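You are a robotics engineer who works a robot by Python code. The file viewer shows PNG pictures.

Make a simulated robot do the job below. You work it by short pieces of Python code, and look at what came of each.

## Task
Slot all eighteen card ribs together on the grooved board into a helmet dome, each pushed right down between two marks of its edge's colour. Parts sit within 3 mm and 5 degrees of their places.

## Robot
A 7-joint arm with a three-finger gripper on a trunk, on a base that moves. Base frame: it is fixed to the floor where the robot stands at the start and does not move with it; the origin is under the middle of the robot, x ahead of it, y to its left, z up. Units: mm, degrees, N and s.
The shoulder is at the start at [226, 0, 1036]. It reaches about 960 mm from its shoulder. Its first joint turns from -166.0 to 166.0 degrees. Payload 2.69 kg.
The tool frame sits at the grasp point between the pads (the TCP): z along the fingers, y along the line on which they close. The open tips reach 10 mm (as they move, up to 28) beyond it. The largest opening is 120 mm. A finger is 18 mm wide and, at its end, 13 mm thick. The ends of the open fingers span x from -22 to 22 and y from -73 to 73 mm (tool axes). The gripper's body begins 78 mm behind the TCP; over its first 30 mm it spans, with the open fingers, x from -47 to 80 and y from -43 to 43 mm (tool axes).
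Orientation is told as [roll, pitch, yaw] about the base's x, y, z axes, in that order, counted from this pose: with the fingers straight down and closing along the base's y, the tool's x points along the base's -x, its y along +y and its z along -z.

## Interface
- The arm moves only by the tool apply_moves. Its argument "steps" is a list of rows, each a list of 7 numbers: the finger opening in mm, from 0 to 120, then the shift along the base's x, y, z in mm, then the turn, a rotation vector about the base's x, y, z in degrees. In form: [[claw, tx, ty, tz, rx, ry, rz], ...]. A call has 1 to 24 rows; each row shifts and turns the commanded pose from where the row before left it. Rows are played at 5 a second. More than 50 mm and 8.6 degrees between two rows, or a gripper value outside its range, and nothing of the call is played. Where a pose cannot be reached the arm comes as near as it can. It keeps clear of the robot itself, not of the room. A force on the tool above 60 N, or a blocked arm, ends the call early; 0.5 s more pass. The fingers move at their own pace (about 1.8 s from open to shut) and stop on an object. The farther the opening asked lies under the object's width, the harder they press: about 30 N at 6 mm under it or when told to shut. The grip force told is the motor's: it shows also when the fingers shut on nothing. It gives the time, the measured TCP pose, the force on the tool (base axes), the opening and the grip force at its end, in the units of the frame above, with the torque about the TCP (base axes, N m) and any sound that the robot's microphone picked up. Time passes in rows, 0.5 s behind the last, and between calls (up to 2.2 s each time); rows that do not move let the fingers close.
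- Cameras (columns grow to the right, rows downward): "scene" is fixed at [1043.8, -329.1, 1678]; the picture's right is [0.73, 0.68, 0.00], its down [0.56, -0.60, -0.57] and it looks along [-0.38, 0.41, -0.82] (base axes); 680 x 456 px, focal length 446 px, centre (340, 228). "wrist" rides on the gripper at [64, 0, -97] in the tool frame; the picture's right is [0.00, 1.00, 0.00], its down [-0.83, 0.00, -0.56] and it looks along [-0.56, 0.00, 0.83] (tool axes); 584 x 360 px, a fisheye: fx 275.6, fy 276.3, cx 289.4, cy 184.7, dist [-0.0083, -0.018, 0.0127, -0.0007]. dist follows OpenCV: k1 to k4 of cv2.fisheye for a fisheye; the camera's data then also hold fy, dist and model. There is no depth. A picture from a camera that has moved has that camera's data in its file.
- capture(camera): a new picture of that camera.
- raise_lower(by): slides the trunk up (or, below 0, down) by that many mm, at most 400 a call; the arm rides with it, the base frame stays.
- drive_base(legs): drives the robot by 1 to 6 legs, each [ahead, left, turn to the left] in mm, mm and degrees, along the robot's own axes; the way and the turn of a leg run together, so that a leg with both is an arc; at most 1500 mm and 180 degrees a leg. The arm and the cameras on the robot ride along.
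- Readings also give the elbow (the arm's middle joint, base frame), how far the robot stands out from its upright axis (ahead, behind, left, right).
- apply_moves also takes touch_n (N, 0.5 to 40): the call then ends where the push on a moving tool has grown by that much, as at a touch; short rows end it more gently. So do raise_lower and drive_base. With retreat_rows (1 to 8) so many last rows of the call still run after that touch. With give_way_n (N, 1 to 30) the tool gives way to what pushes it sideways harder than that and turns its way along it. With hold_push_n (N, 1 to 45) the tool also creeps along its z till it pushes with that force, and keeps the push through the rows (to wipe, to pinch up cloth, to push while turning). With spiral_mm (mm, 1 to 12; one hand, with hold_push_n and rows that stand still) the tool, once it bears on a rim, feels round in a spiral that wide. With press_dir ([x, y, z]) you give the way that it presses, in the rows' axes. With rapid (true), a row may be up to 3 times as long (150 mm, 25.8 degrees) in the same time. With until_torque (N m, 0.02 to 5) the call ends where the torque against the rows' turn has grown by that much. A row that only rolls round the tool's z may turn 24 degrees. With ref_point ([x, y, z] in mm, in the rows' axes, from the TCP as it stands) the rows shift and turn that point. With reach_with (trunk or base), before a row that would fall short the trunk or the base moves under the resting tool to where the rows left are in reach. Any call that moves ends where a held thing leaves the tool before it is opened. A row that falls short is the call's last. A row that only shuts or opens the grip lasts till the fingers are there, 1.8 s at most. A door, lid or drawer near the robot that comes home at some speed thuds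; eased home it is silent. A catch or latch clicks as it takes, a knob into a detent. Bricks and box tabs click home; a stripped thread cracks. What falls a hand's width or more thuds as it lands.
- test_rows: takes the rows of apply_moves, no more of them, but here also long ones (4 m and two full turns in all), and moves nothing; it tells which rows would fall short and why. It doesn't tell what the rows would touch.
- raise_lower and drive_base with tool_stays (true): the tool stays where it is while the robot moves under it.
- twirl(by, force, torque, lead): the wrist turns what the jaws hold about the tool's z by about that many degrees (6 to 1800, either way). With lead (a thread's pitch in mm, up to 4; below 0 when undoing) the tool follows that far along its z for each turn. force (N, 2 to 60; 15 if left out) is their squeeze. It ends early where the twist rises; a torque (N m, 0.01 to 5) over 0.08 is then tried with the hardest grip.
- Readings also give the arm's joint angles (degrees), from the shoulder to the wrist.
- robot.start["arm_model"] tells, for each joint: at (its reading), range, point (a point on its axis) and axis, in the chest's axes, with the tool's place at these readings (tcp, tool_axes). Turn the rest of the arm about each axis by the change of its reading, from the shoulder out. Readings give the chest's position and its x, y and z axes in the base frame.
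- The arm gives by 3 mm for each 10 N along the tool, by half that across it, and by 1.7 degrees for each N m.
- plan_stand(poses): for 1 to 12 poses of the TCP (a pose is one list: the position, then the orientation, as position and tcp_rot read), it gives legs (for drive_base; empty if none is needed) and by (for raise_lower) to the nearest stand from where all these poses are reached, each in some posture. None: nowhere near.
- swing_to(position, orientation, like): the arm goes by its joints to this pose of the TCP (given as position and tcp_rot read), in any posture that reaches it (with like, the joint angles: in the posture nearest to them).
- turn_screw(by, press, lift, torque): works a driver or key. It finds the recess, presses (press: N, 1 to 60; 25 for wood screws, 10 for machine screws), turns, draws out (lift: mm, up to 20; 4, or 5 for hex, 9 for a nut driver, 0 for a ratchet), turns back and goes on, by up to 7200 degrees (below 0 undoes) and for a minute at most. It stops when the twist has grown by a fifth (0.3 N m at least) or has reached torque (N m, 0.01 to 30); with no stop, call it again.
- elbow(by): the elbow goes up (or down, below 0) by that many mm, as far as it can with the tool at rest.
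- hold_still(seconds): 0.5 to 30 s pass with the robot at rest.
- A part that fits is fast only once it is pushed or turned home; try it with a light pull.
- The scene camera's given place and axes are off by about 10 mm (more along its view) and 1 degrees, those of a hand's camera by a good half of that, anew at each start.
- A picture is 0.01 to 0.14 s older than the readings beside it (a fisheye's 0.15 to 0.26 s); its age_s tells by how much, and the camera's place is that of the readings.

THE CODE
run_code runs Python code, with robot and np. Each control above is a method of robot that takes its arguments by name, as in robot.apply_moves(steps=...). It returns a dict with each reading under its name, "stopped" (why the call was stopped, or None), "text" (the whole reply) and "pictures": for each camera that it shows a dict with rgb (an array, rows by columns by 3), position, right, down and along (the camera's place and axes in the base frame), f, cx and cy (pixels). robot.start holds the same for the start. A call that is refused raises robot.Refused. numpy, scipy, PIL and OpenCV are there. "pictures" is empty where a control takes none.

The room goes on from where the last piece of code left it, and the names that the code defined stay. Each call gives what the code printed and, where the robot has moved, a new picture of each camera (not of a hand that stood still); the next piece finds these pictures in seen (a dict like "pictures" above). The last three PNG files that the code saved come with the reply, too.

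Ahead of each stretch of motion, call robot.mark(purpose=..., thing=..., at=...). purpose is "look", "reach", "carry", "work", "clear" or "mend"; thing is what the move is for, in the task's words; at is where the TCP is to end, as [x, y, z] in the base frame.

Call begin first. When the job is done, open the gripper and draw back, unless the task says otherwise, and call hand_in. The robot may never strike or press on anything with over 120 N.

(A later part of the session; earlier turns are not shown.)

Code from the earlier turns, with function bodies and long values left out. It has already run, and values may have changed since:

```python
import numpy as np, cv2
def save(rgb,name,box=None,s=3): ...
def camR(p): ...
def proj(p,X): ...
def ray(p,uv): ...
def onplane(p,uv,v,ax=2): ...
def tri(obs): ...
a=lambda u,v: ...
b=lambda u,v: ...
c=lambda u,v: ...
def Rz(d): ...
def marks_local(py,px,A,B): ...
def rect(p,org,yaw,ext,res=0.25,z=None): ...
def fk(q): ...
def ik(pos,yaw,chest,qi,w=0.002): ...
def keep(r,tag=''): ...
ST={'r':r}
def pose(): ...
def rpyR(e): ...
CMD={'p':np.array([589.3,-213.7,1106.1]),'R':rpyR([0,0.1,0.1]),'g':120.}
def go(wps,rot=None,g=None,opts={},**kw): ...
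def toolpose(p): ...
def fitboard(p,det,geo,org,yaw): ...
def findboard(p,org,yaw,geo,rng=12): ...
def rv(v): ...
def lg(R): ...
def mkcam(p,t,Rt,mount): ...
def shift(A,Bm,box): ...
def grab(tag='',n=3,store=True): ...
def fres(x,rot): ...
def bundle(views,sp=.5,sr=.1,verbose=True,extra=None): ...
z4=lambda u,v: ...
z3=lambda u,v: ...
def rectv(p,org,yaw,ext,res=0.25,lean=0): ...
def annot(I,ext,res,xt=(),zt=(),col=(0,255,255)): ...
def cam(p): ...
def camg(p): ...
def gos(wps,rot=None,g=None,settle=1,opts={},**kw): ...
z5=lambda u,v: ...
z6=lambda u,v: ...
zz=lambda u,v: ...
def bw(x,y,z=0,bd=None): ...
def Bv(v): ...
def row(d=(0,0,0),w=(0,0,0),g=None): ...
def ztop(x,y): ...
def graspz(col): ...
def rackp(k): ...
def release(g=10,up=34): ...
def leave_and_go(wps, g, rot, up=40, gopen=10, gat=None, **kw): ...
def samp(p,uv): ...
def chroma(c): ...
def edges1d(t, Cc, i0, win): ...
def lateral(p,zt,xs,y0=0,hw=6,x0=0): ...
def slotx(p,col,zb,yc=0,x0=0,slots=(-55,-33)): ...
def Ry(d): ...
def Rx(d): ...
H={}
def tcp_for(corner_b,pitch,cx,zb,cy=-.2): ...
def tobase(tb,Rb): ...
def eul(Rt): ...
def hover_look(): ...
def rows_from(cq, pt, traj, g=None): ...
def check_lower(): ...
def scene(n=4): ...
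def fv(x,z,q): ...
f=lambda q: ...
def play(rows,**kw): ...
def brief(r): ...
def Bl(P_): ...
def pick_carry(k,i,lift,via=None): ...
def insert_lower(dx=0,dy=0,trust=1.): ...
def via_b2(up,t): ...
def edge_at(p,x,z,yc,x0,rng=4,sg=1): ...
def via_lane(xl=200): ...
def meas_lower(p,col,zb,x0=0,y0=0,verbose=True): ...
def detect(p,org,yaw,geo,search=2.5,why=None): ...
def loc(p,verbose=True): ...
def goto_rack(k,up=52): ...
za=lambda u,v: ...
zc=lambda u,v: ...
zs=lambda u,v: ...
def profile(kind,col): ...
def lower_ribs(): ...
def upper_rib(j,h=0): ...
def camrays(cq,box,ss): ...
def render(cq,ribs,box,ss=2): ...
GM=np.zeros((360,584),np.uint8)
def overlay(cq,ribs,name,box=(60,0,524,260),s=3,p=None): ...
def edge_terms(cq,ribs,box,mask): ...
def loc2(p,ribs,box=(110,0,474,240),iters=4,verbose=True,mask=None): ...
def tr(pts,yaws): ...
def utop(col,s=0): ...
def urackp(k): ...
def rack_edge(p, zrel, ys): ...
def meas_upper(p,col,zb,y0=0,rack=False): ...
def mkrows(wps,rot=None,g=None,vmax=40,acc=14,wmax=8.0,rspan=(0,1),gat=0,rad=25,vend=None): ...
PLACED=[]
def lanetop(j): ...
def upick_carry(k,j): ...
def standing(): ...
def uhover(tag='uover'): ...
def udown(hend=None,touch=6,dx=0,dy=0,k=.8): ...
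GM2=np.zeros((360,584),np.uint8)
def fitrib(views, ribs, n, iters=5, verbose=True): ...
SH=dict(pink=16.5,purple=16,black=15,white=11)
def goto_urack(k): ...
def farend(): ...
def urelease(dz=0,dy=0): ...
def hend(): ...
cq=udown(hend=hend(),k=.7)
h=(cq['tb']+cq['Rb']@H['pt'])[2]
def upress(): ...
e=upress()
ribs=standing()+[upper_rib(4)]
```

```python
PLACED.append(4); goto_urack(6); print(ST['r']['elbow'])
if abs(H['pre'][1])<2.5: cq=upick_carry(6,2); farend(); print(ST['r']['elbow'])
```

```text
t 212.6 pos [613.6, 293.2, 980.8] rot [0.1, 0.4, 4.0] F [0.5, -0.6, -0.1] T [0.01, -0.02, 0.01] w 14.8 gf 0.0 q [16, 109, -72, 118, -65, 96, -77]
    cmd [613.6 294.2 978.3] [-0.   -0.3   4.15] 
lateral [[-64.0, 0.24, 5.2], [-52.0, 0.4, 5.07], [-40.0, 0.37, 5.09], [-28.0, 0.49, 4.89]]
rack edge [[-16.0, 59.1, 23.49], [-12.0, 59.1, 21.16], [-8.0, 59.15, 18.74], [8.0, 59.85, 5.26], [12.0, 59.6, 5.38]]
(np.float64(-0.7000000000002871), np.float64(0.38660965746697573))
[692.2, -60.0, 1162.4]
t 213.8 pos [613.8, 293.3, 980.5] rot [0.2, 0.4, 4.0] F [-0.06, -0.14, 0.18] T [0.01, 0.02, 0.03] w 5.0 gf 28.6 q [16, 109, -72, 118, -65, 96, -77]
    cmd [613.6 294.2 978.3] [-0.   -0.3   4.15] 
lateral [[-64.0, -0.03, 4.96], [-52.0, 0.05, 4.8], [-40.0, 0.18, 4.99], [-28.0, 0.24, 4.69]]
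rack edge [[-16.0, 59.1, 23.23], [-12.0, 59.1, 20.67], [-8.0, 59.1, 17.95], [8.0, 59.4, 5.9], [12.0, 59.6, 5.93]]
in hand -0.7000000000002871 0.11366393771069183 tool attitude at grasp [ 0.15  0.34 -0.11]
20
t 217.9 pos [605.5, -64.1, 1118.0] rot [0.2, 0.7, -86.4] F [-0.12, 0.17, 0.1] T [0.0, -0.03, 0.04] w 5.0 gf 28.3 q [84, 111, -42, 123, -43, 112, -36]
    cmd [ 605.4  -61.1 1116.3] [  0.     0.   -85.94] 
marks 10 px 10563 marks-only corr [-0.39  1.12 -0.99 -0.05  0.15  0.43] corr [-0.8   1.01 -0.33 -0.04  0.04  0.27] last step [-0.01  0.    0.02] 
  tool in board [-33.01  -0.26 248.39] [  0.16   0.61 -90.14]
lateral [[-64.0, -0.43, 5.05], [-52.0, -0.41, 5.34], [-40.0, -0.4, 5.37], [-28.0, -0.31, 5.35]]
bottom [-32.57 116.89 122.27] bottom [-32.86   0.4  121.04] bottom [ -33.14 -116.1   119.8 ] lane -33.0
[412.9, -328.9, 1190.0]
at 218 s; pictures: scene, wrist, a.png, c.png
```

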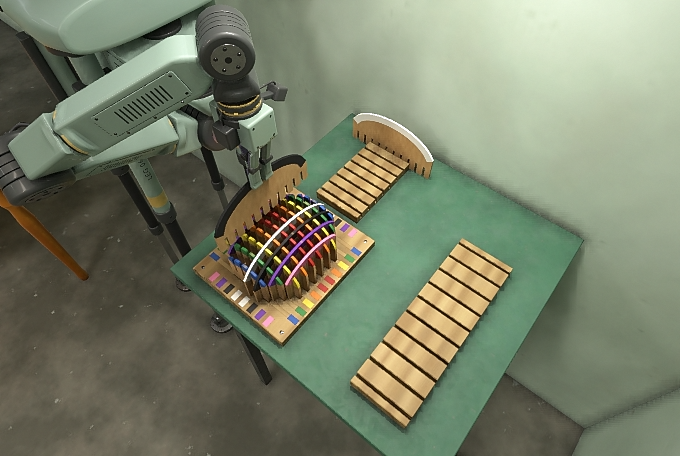

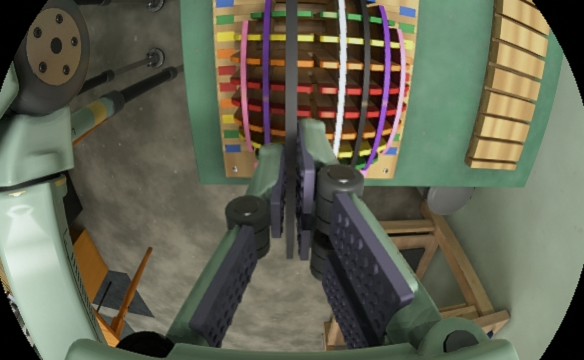

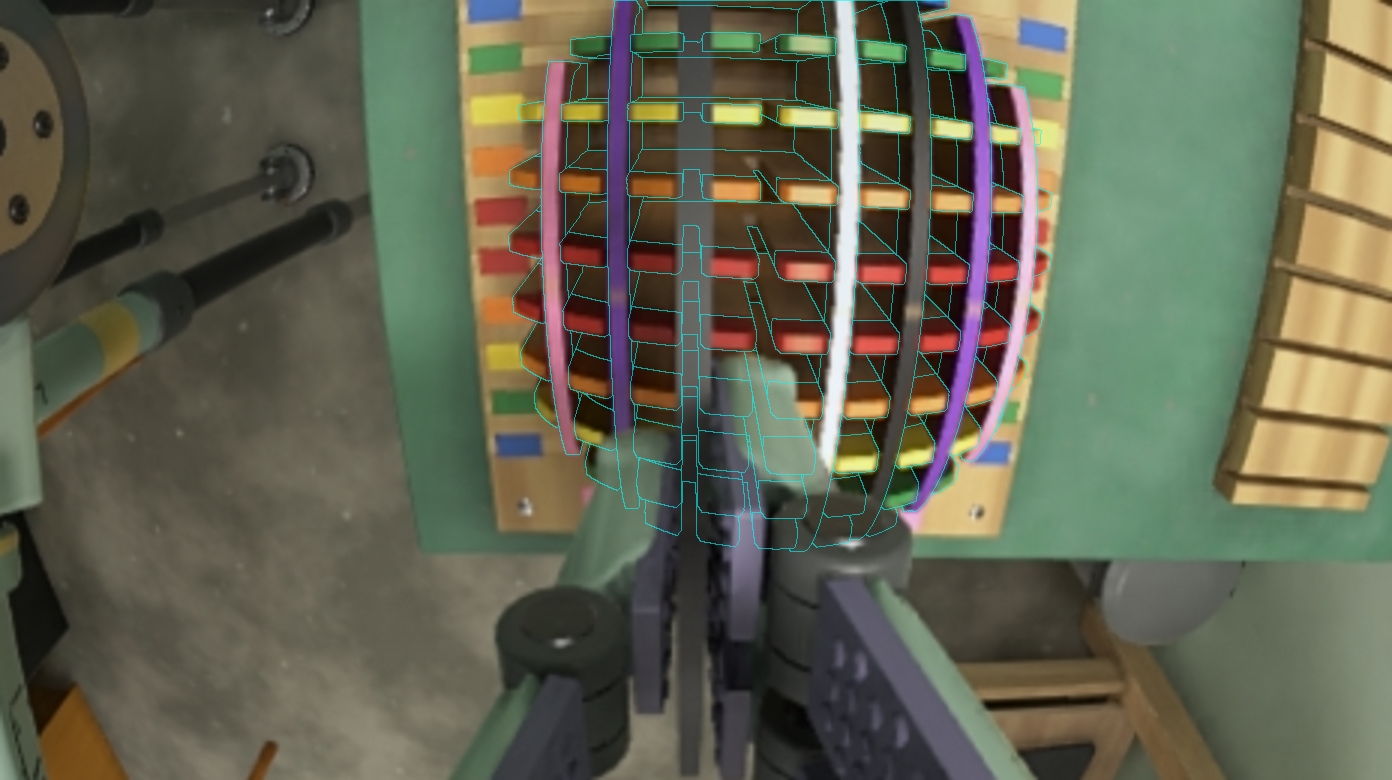

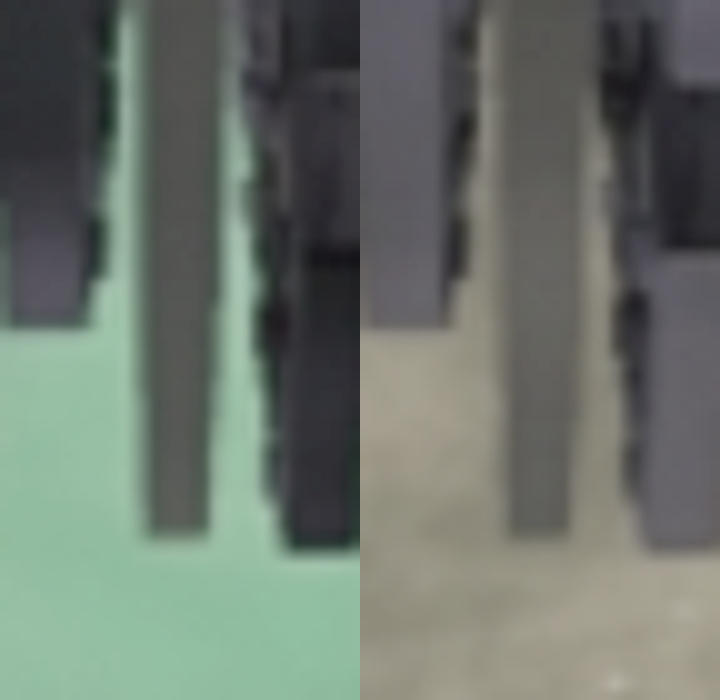

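```python
print(hend()); cq=udown(hend=hend()+.5,k=.6)
h=(cq['tb']+cq['Rb']@H['pt'])[2]
if not ST['r']['stopped'] and h<26: x=urelease()
```

```text
17.103531370527435
t 222.4 pos [606.2, -63.4, 1014.8] rot [-0.3, 0.3, -85.9] F [0.7, 0.9, -1.0] T [-0.03, 0.02, -0.03] w 5.0 gf 28.0 q [88, 106, -53, 136, -52, 102, -37]
    cmd [ 605.5  -61.  1012.8] [ -0.09  -0.16 -85.85] 
marks 4 px 16320 marks-only corr [-0.29  0.18  1.47 -0.    0.02 -0.02] corr [-0.01  1.2   2.45 -0.16  0.01  0.16] last step [0.06 0.2  0.08] 
  tool in board [-32.22   0.05 147.54] [ -0.25   0.13 -89.82]
lateral [[-64.0, -0.49, 5.16], [-52.0, -0.46, 5.54], [-40.0, -0.38, 5.7], [-28.0, -0.25, 5.8]]
bottom [-33.33 116.15  20.46] bottom [-32.97  -0.35  20.19] bottom [ -32.62 -116.85   19.91] lane -33.0
t 223.2 pos [606.1, -63.4, 1015.1] rot [-0.2, 0.2, -85.8] F [0.06, 0.16, -0.03] T [-0.02, 0.0, 0.03] w 10.1 gf 0.1 q [88, 106, -53, 136, -52, 102, -37]
    cmd [ 605.5  -61.  1012.8] [ -0.09  -0.16 -85.85] 
marks 4 px 14983 marks-only corr [-0.14  0.45 -0.83 -0.01  0.02  0.01] corr [-0.06  0.6   0.27 -0.04  0.   -0.01] last step [0.02 0.   0.03] 
  tool in board [-32.39  -0.55 145.66] [ -0.18   0.19 -89.93]
U black [-33.   0.] along,across,up,pitch [ 0.26 -0.08  2.19 -0.31] sd [0.53 0.05 0.68 0.29]
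at 223 s; pictures: scene, wrist, a.png
```

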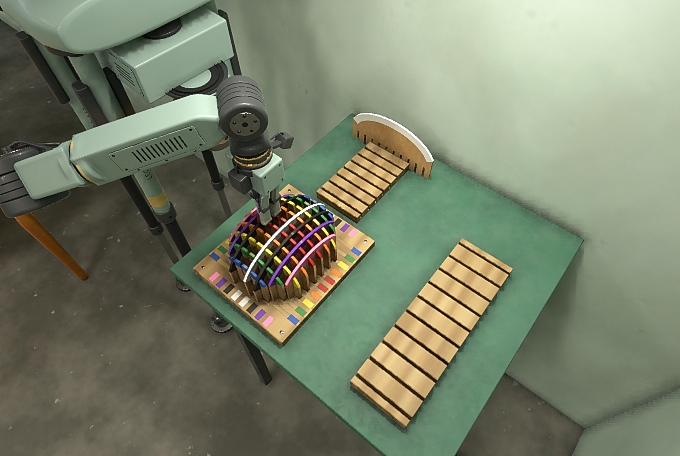

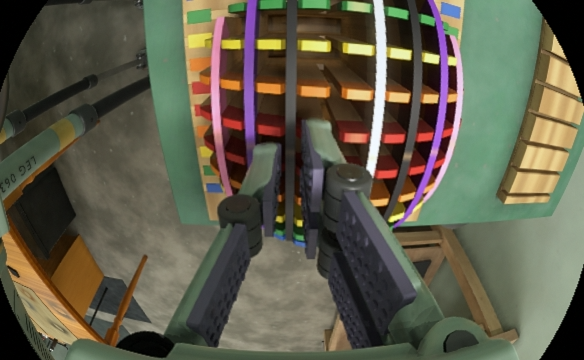

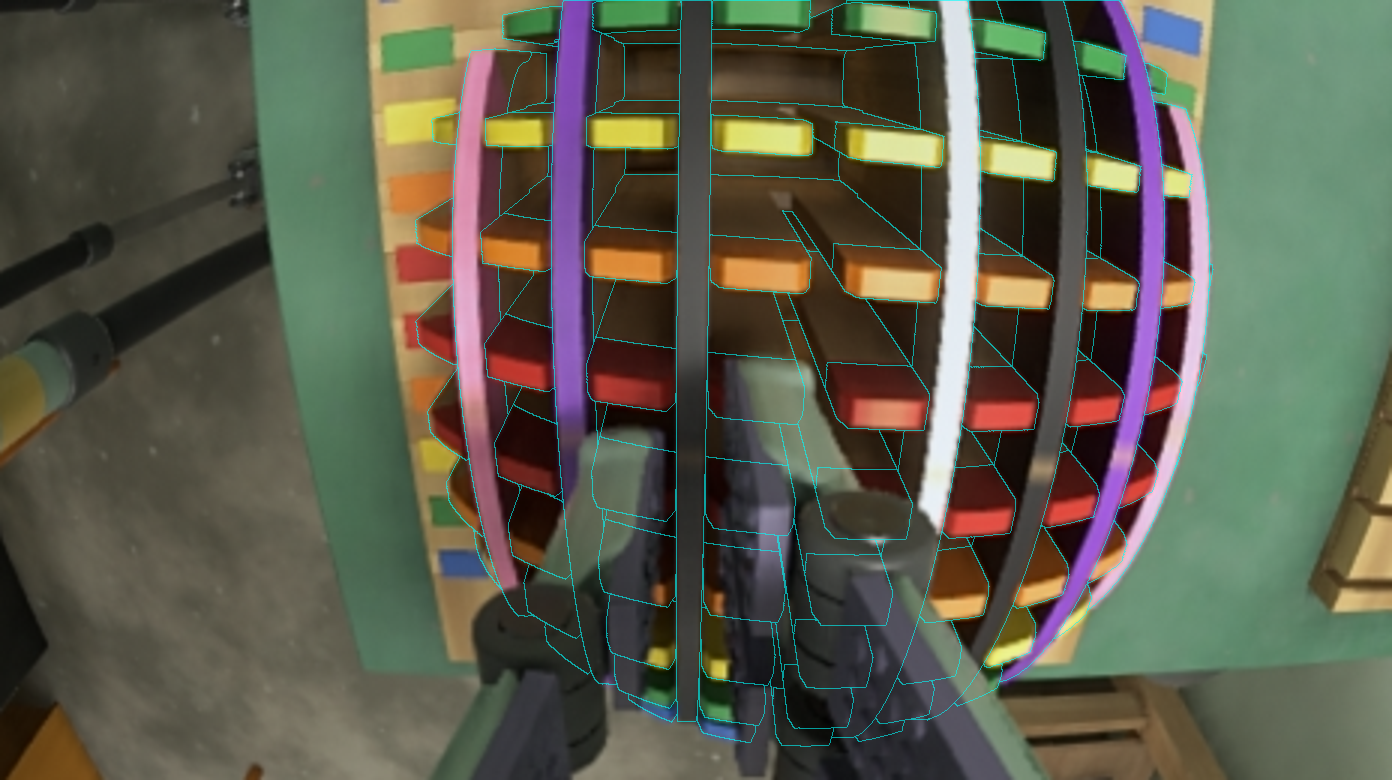

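```python
e=upress()
if abs(e)<2:
    PLACED.append(H['j']); goto_urack(7); print(ST['r']['elbow'])
    if abs(H['pre'][1])<2.5: cq=upick_carry(7,3); farend(); print(ST['r']['elbow'])
```

```text
t 225.2 pos [590.4, -64.0, 1009.6] rot [-0.2, 0.2, -85.8] F [0.2, 0.9, 0.3] T [-0.02, 0.0, -0.03] w 10.1 gf 0.1 q [91, 105, -52, 138, -51, 102, -37]
    cmd [ 589.9  -62.1 1009.6] [ -0.09  -0.16 -85.85] stopped in row 5: the force on the tool changed by as much as was asked; the commanded pose now lies on the row's line, as far along as the tool got
marks 5 px 14649 marks-only corr [-0.08  0.94  0.08  0.04  0.   -0.  ] corr [-0.16  1.12  0.78  0.03 -0.04 -0.01] last step [0.01 0.01 0.02] 
  tool in board [-47.59  -0.73 141.04] [ -0.09   0.24 -89.89]
tool height 141.04 expected when home 140.52
t 228.7 pos [611.3, 320.0, 984.3] rot [-0.1, 0.2, 3.9] F [-0.3, -0.5, -0.5] T [0.0, 0.04, 0.02] w 14.6 gf 0.0 q [10, 110, -74, 114, -65, 96, -76]
    cmd [611.6 322.2 982. ] [ 0.   -0.3   4.15] 
lateral [[-64.0, -0.02, 5.83], [-52.0, 0.0, 5.69], [-40.0, -0.03, 5.66], [-28.0, 0.04, 5.62]]
rack edge [[-16.0, 59.05, 24.0], [-12.0, 59.1, 22.36], [-8.0, 59.1, 20.47], [8.0, 59.75, 7.17], [12.0, 59.7, 9.29]]
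(np.float64(-0.7000000000002871), np.float64(-0.006789415768929996))
[690.3, -28.4, 1166.7]
t 229.6 pos [611.3, 320.0, 984.2] rot [-0.1, 0.2, 3.9] F [-0.1, -0.23, -0.06] T [-0.01, -0.02, -0.01] w 5.1 gf 28.2 q [10, 110, -74, 114, -65, 96, -76]
    cmd [611.6 322.2 982. ] [ 0.   -0.3   4.15] 
lateral [[-64.0, -0.19, 5.88], [-52.0, -0.17, 5.57], [-40.0, -0.07, 5.67], [-28.0, -0.02, 5.48]]
rack edge [[-16.0, 59.05, 24.66], [-12.0, 59.05, 22.61], [-8.0, 59.1, 21.06], [8.0, 59.8, 8.03], [12.0, 59.8, 9.24]]
in hand -0.7500000000002842 -0.12004686854842883 tool attitude at grasp [-0.12  0.12 -0.15]
21
t 233.9 pos [628.2, -61.4, 1125.1] rot [0.2, 0.6, -86.4] F [-0.03, -0.05, -0.59] T [-0.02, 0.0, -0.01] w 5.1 gf 28.5 q [82, 112, -45, 119, -45, 113, -37]
    cmd [ 627.3  -59.5 1123.1] [  0.     0.   -85.94] 
marks 15 px 10452 marks-only corr [-0.21  1.23  0.02  0.01  0.01 -0.02] corr [-0.43  1.21  0.4   0.03 -0.03 -0.02] last step [-0.   -0.    0.01] 
  tool in board [ -9.68  -0.7  255.87] [  0.22   0.57 -90.41]
lateral [[-64.0, -0.31, 5.97], [-52.0, -0.38, 5.67], [-40.0, -0.27, 5.84], [-28.0, -0.25, 5.87]]
bottom [ -8.54 116.34 126.07] bottom [ -9.37  -0.15 124.91] bottom [ -10.19 -116.64  123.76] lane -11.0
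[429.7, -315.7, 1196.0]
at 234 s; pictures: scene, wrist, b.png, a.png, c.png
```

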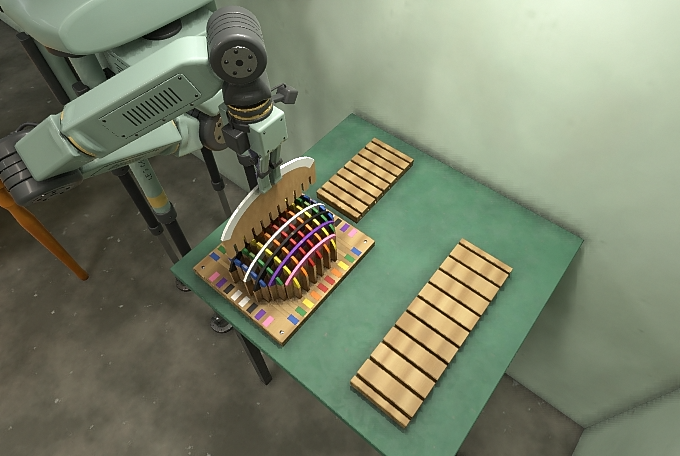

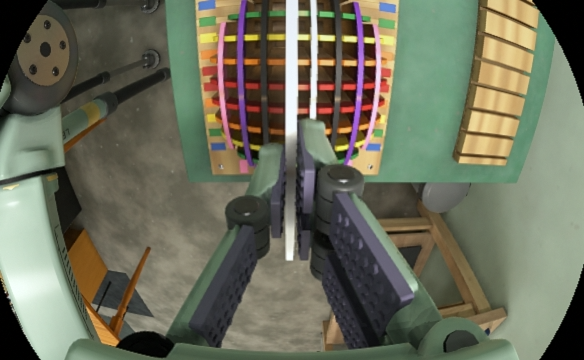

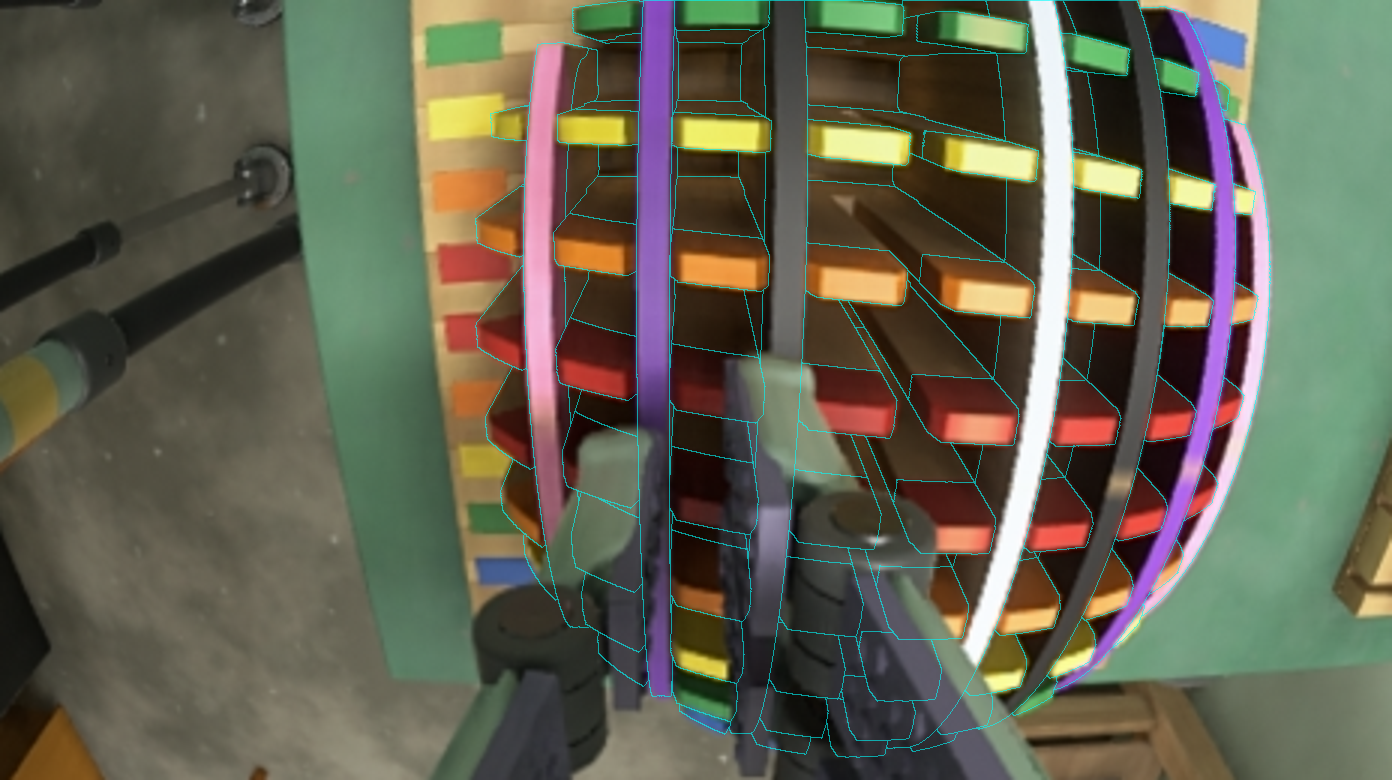

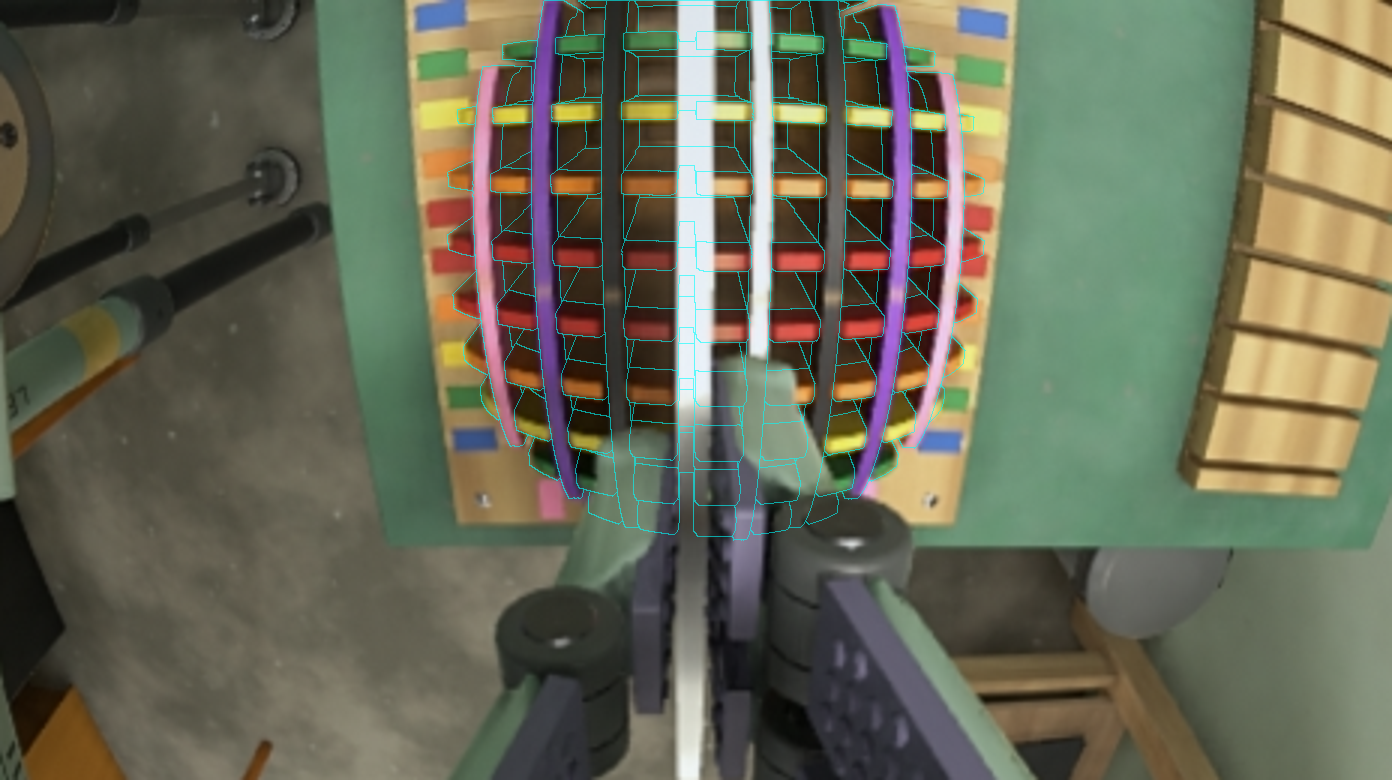

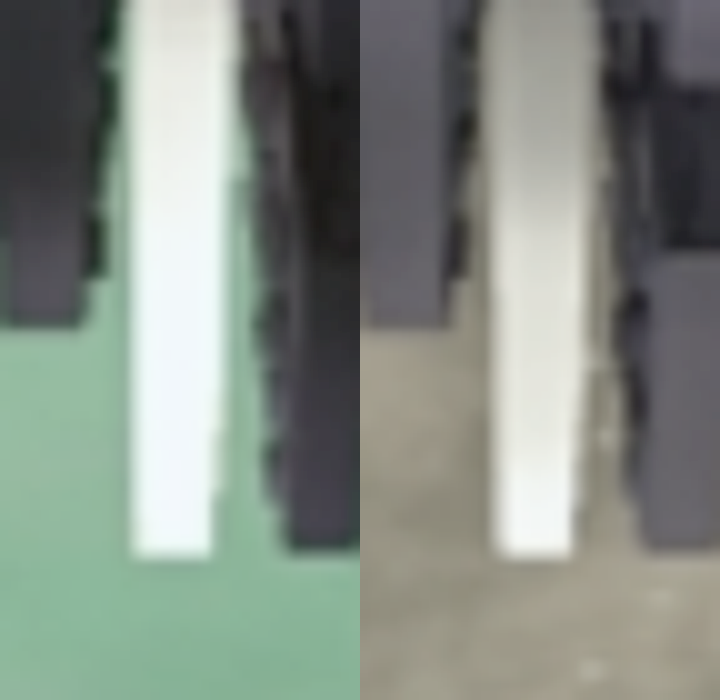

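```python
print(hend()); cq=udown(hend=hend()+.7,k=.7)
h=(cq['tb']+cq['Rb']@H['pt'])[2]
if not ST['r']['stopped'] and h<26: x=urelease()
```

```text
14.42279119436381
t 238.7 pos [626.3, -59.7, 1014.5] rot [-0.1, 0.3, -85.8] F [1.0, 0.3, 0.2] T [-0.01, -0.06, -0.03] w 5.1 gf 28.8 q [86, 107, -56, 133, -54, 101, -38]
    cmd [ 626.5  -58.7 1013.3] [ -0.16  -0.32 -85.65] 
marks 3 px 15288 marks-only corr [-0.23 -0.19  0.35  0.01  0.    0.  ] corr [-0.34 -0.04  2.54 -0.04  0.03 -0.01] last step [-0.01  0.01  0.13] 
  tool in board [-10.57  -0.05 147.26] [ -0.1    0.17 -89.91]
lateral [[-64.0, -0.33, 6.09], [-52.0, -0.36, 5.99], [-40.0, -0.34, 6.23], [-28.0, -0.22, 6.4]]
bottom [-11.2  116.09  16.66] bottom [-11.01  -0.41  16.31] bottom [ -10.82 -116.91   15.97] lane -11.0
t 239.5 pos [626.3, -59.7, 1014.5] rot [-0.1, 0.3, -85.8] F [0.81, 0.0, -0.05] T [-0.04, 0.0, -0.02] w 10.2 gf 0.1 q [86, 107, -56, 133, -54, 101, -38]
    cmd [ 626.5  -58.7 1013.3] [ -0.16  -0.32 -85.65] 
marks 2 px 15234 marks-only corr [-0.02  0.63 -0.29  0.02 -0.01  0.01] corr [-0.71  0.65  0.3  -0.03 -0.1  -0.07] last step [-0.02  0.01  0.02] 
  tool in board [-10.93   0.71 145.02] [  0.03   0.17 -89.96]
U white [-11.   0.] along,across,up,pitch [ 0.31  0.24  1.69 -0.14] sd [0.53 0.03 0.67 0.23]
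at 240 s; pictures: scene, wrist, a.png
```

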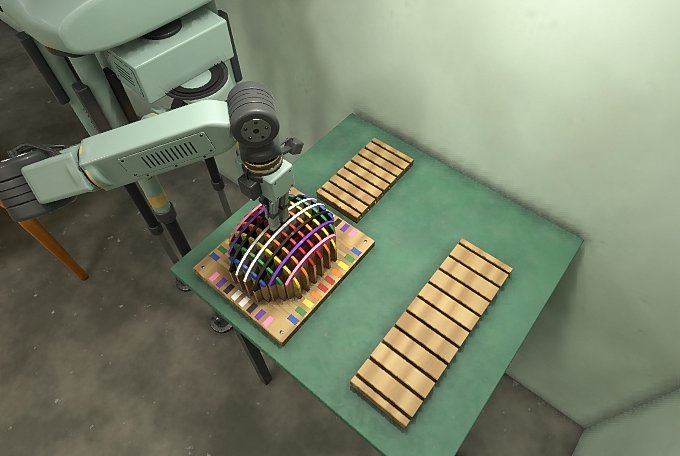

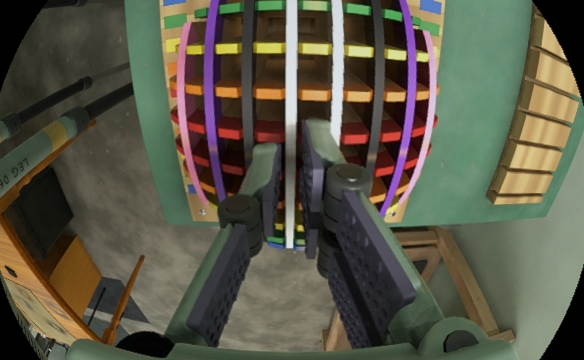

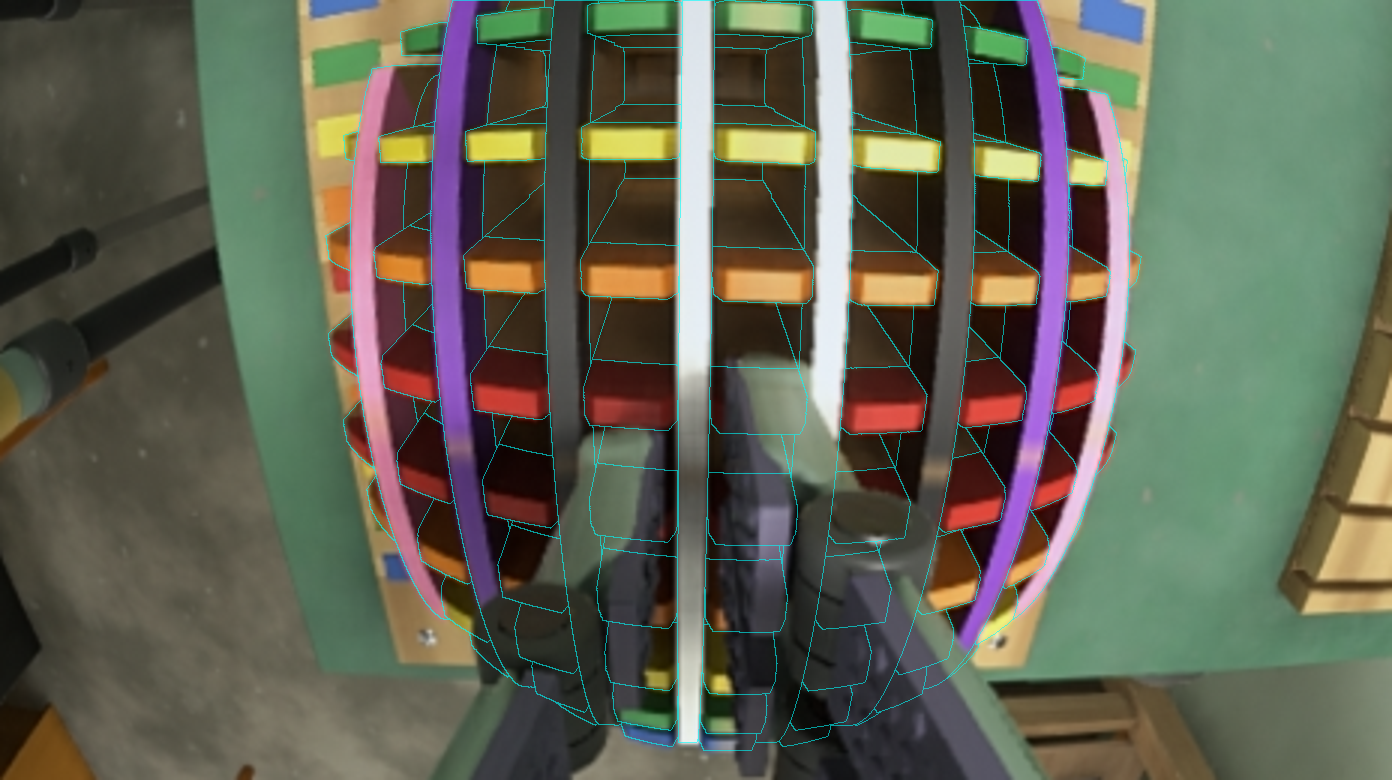

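```python
e=upress()
if abs(e)<2:
    PLACED.append(H['j']); t=bw(-30,70,250)
    robot.mark(purpose="clear",thing="helmet dome",at=list(t))
    r=gos([CMD['p']+[0,0,45],t],g=120,gat=.12,rad=30,vmax=30,acc=10,settle=5)
    r=robot.hold_still(seconds=1.0); ST['r']=r
    p=grab('final',4)
    GM3=np.zeros((360,584),np.uint8); GM3[130:,:180]=1; GM3[130:,398:]=1
    cq=loc2(p,standing(),mask=GM3); overlay(cq,standing(),'a.png')
    sq=scene(); save(sq['rgb'],'b.png',(185,175,385,350),6); overlay(sq,standing(),'c.png',(215,185,355,320),8)
```

```text
t 241.3 pos [615.9, -60.2, 1014.2] rot [0.0, 0.3, -85.8] F [0.2, -0.1, 0.8] T [0.02, 0.06, 0.0] w 10.2 gf 0.1 q [87, 106, -55, 135, -53, 101, -38]
    cmd [ 615.4  -59.5 1014.2] [ -0.16  -0.32 -85.65] stopped in row 5: the force on the tool changed by as much as was asked; the commanded pose now lies on the row's line, as far along as the tool got
marks 3 px 15508 marks-only corr [ 0.62  0.42 -0.97  0.04 -0.03 -0.  ] corr [ 0.35  0.75 -0.66 -0.03 -0.09  0.01] last step [-0.01  0.01  0.01] 
  tool in board [-21.57   0.53 144.58] [  0.1    0.21 -89.91]
tool height 144.58 expected when home 144.25
t 243.8 pos [604.2, 6.8, 1120.0] rot [-0.1, 0.1, -85.9] F [-0.11, -0.12, -0.1] T [-0.05, -0.02, 0.01] w 119.4 gf 0.1 q [74, 116, -43, 123, -40, 109, -25]
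    cmd [ 603.2    8.2 1119.5] [ -0.16  -0.32 -85.65] 
marks 17 px 14568 marks-only corr [-0.29  0.64 -0.31 -0.02  0.02  0.06] corr [-0.21  0.67  0.12 -0.01  0.04  0.04] last step [0. 0. 0.] 
  tool in board [-28.95  68.45 251.48] [ -0.15   0.02 -89.91]
at 245 s; pictures: scene, wrist, a.png, b.png, c.png
```

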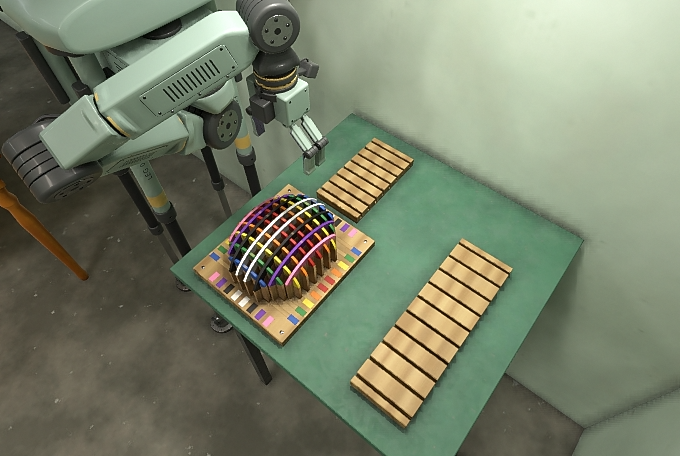

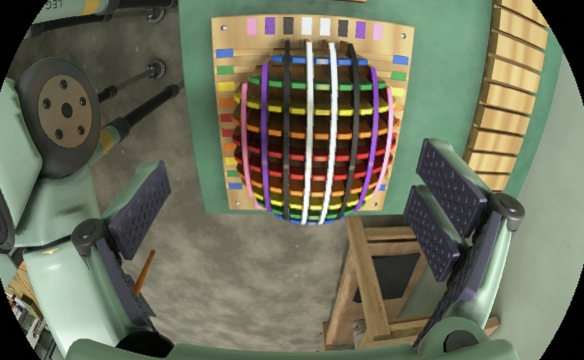

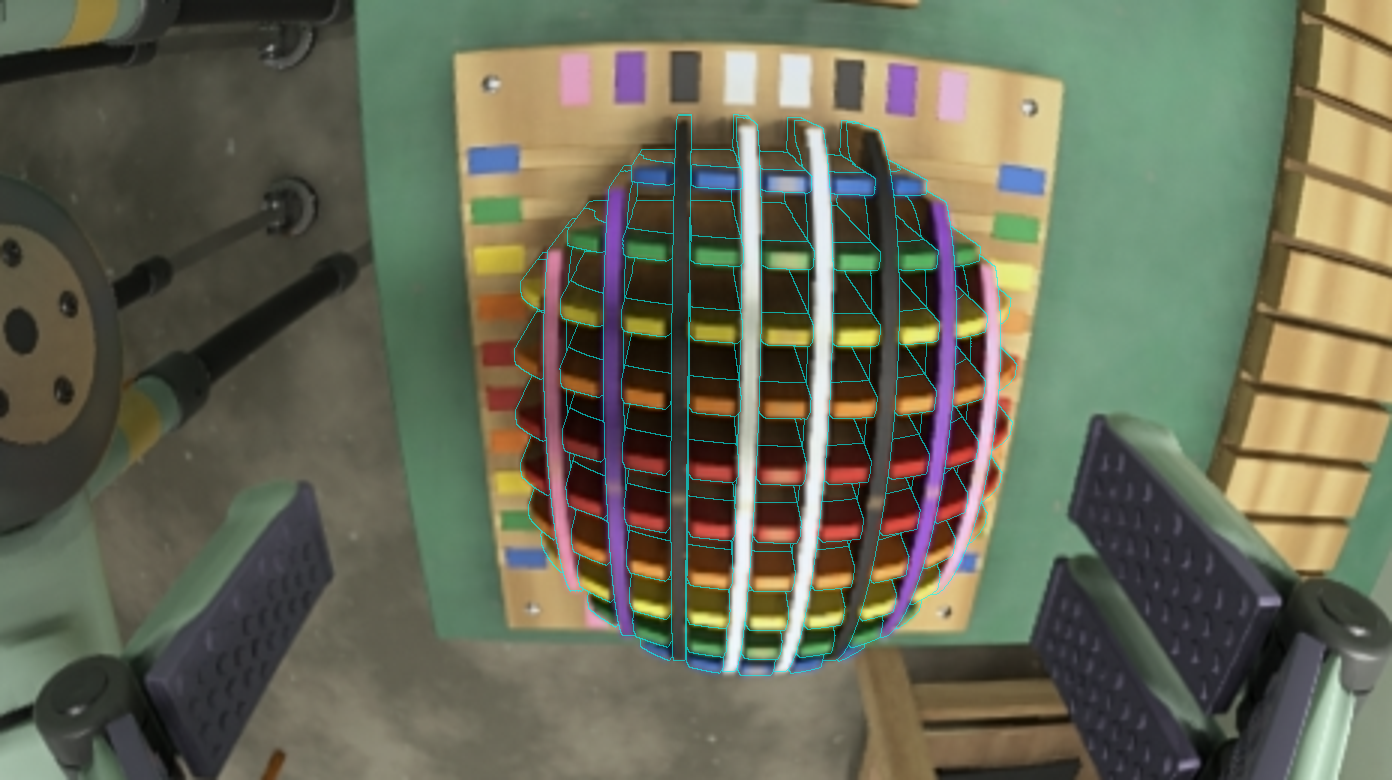

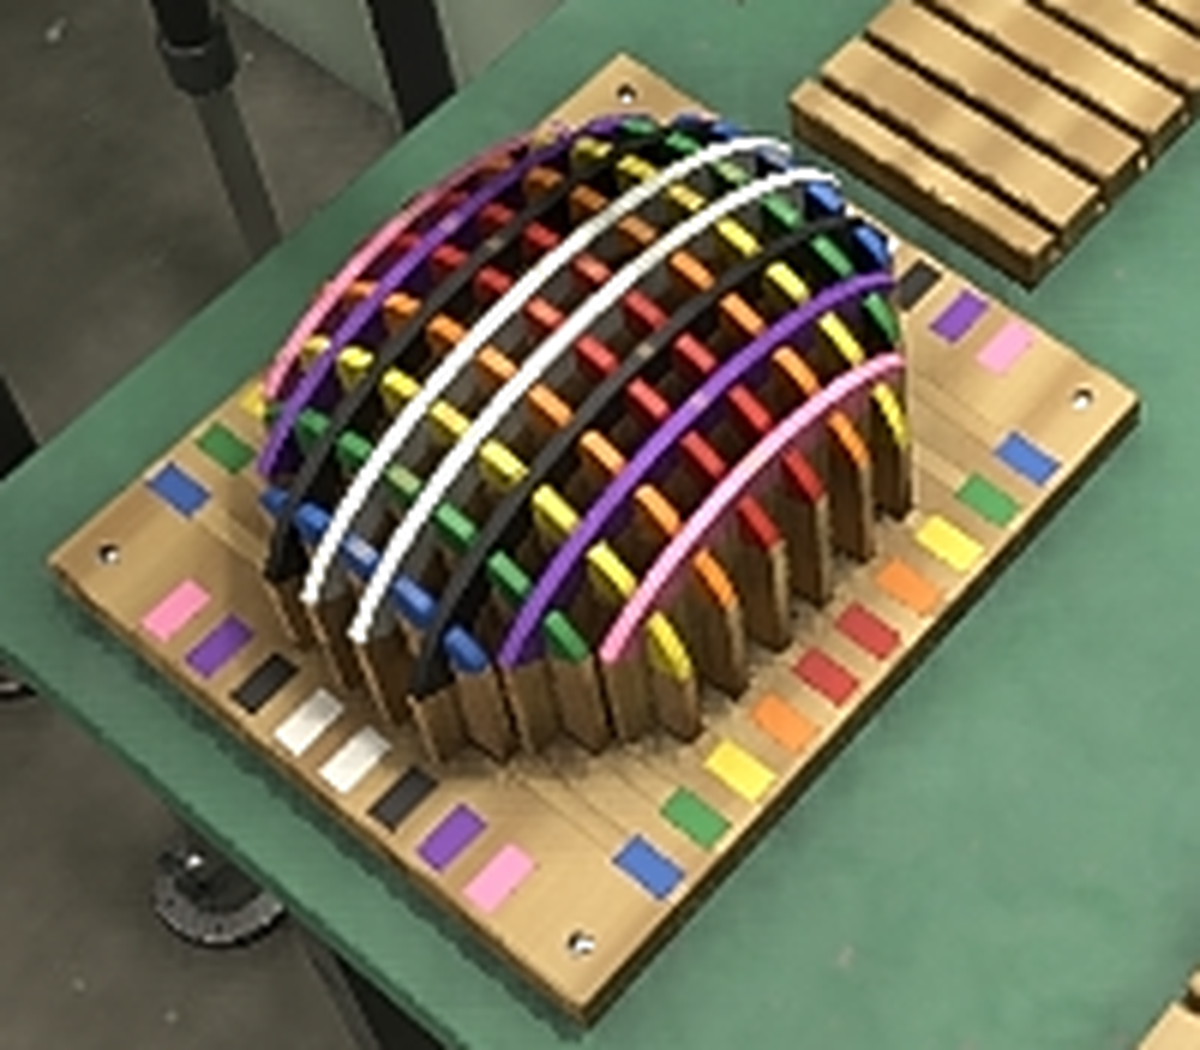

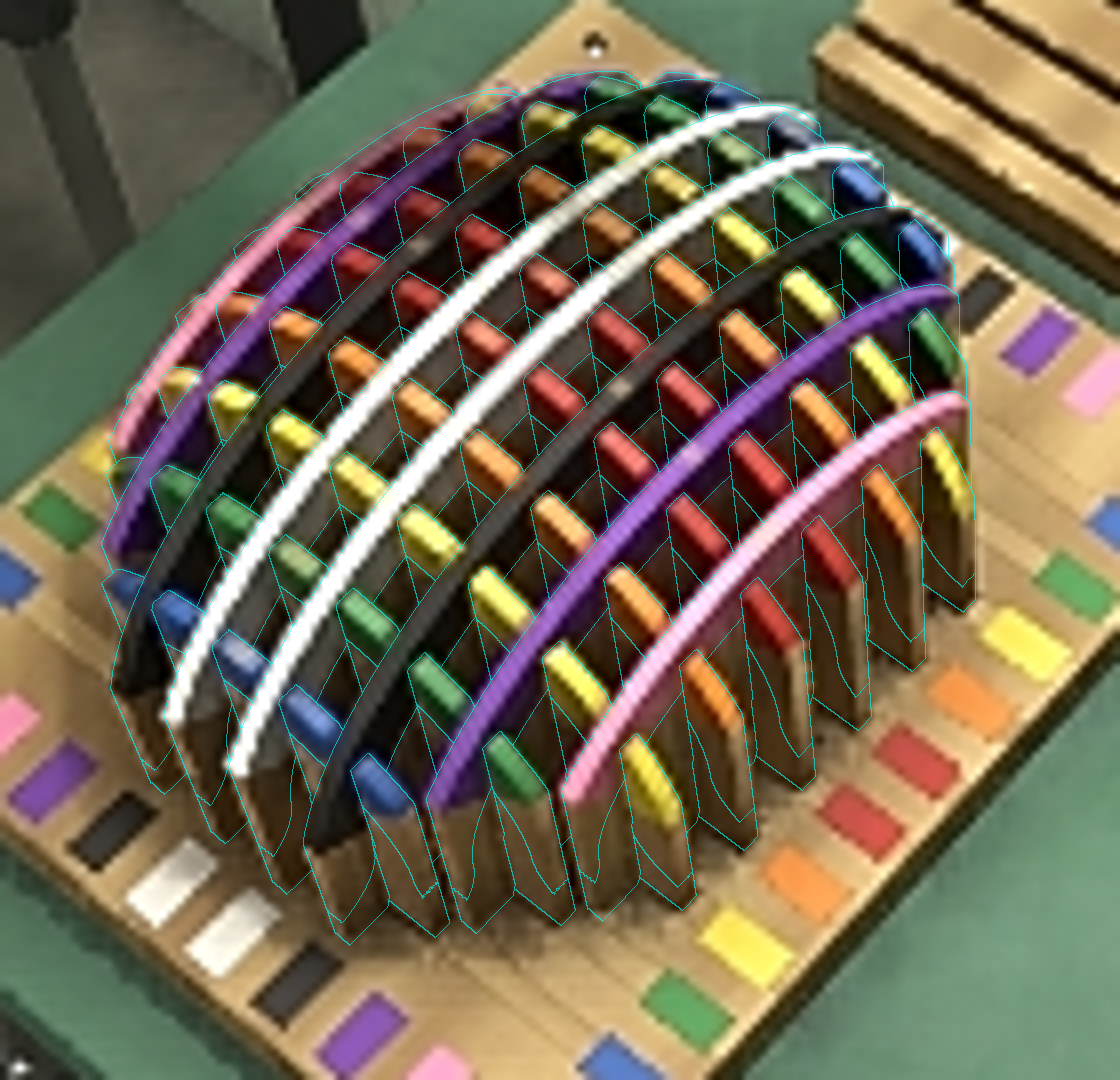

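```python
ribs=standing(); Z=np.zeros((456,680),np.uint8)
print(len(ribs))
for n in range(len(ribs)): fitrib([(cq,(215,30,410,235),GM3),(sq,(220,185,350,315),Z)],ribs,n,iters=3)
```

```text
18
L blue [  0. -99.] along,across,up,pitch [0.11 0.05 0.61 0.07] sd [0.54 0.26 0.41 0.44]
L green [  0. -77.] along,across,up,pitch [ 0.07 -0.02 -0.31  0.  ] sd [0.43 0.23 0.31 0.29]
L yellow [  0. -55.] along,across,up,pitch [-0.02 -0.03 -0.47  0.08] sd [0.35 0.18 0.25 0.22]
L orange [  0. -33.] along,across,up,pitch [-0.06 -0.08 -0.75  0.04] sd [0.33 0.18 0.26 0.2 ]
L red [  0. -11.] along,across,up,pitch [-0.31 -0.15 -0.94  0.2 ] sd [0.32 0.18 0.29 0.19]
L red [ 0. 11.] along,across,up,pitch [-0.3  -0.19 -0.94  0.14] sd [0.33 0.17 0.31 0.19]
L orange [ 0. 33.] along,across,up,pitch [-0.23 -0.22 -0.57  0.16] sd [0.34 0.15 0.34 0.2 ]
L yellow [ 0. 55.] along,across,up,pitch [-0.29 -0.32 -0.53  0.13] sd [0.36 0.14 0.38 0.22]
L green [ 0. 77.] along,across,up,pitch [-0.15 -0.33 -0.06 -0.01] sd [0.46 0.14 0.52 0.29]
L blue [ 0. 99.] along,across,up,pitch [ 0.04 -0.44 -0.15 -0.21] sd [0.55 0.15 0.88 0.38]
U pink [77.  0.] along,across,up,pitch [-0.15  0.24 -0.16  0.25] sd [0.41 0.13 0.31 0.37]
U purple [55.  0.] along,across,up,pitch [-0.06  0.01 -0.36 -0.05] sd [0.35 0.11 0.29 0.25]
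U pink [-77.   0.] along,across,up,pitch [ 0.04  0.13 -0.91  0.79] sd [0.5  0.18 0.78 0.48]
U black [33.  0.] along,across,up,pitch [-0.2  -0.11 -0.7   0.03] sd [0.33 0.11 0.33 0.22]
U purple [-55.   0.] along,across,up,pitch [-0.09  0.13 -1.21  0.02] sd [0.46 0.11 0.54 0.35]
U white [11.  0.] along,across,up,pitch [-0.14 -0.06 -0.26  0.38] sd [0.33 0.07 0.3  0.25]
U black [-33.   0.] along,across,up,pitch [-0.17 -0.05 -0.55  0.01] sd [0.42 0.11 0.47 0.28]
U white [-11.   0.] along,across,up,pitch [-0.15  0.07 -0.26  0.38] sd [0.37 0.06 0.35 0.29]
at 245 s; pictures: none, as the robot has not moved
```

Request:
hand_in()

```text
Handed in.
```

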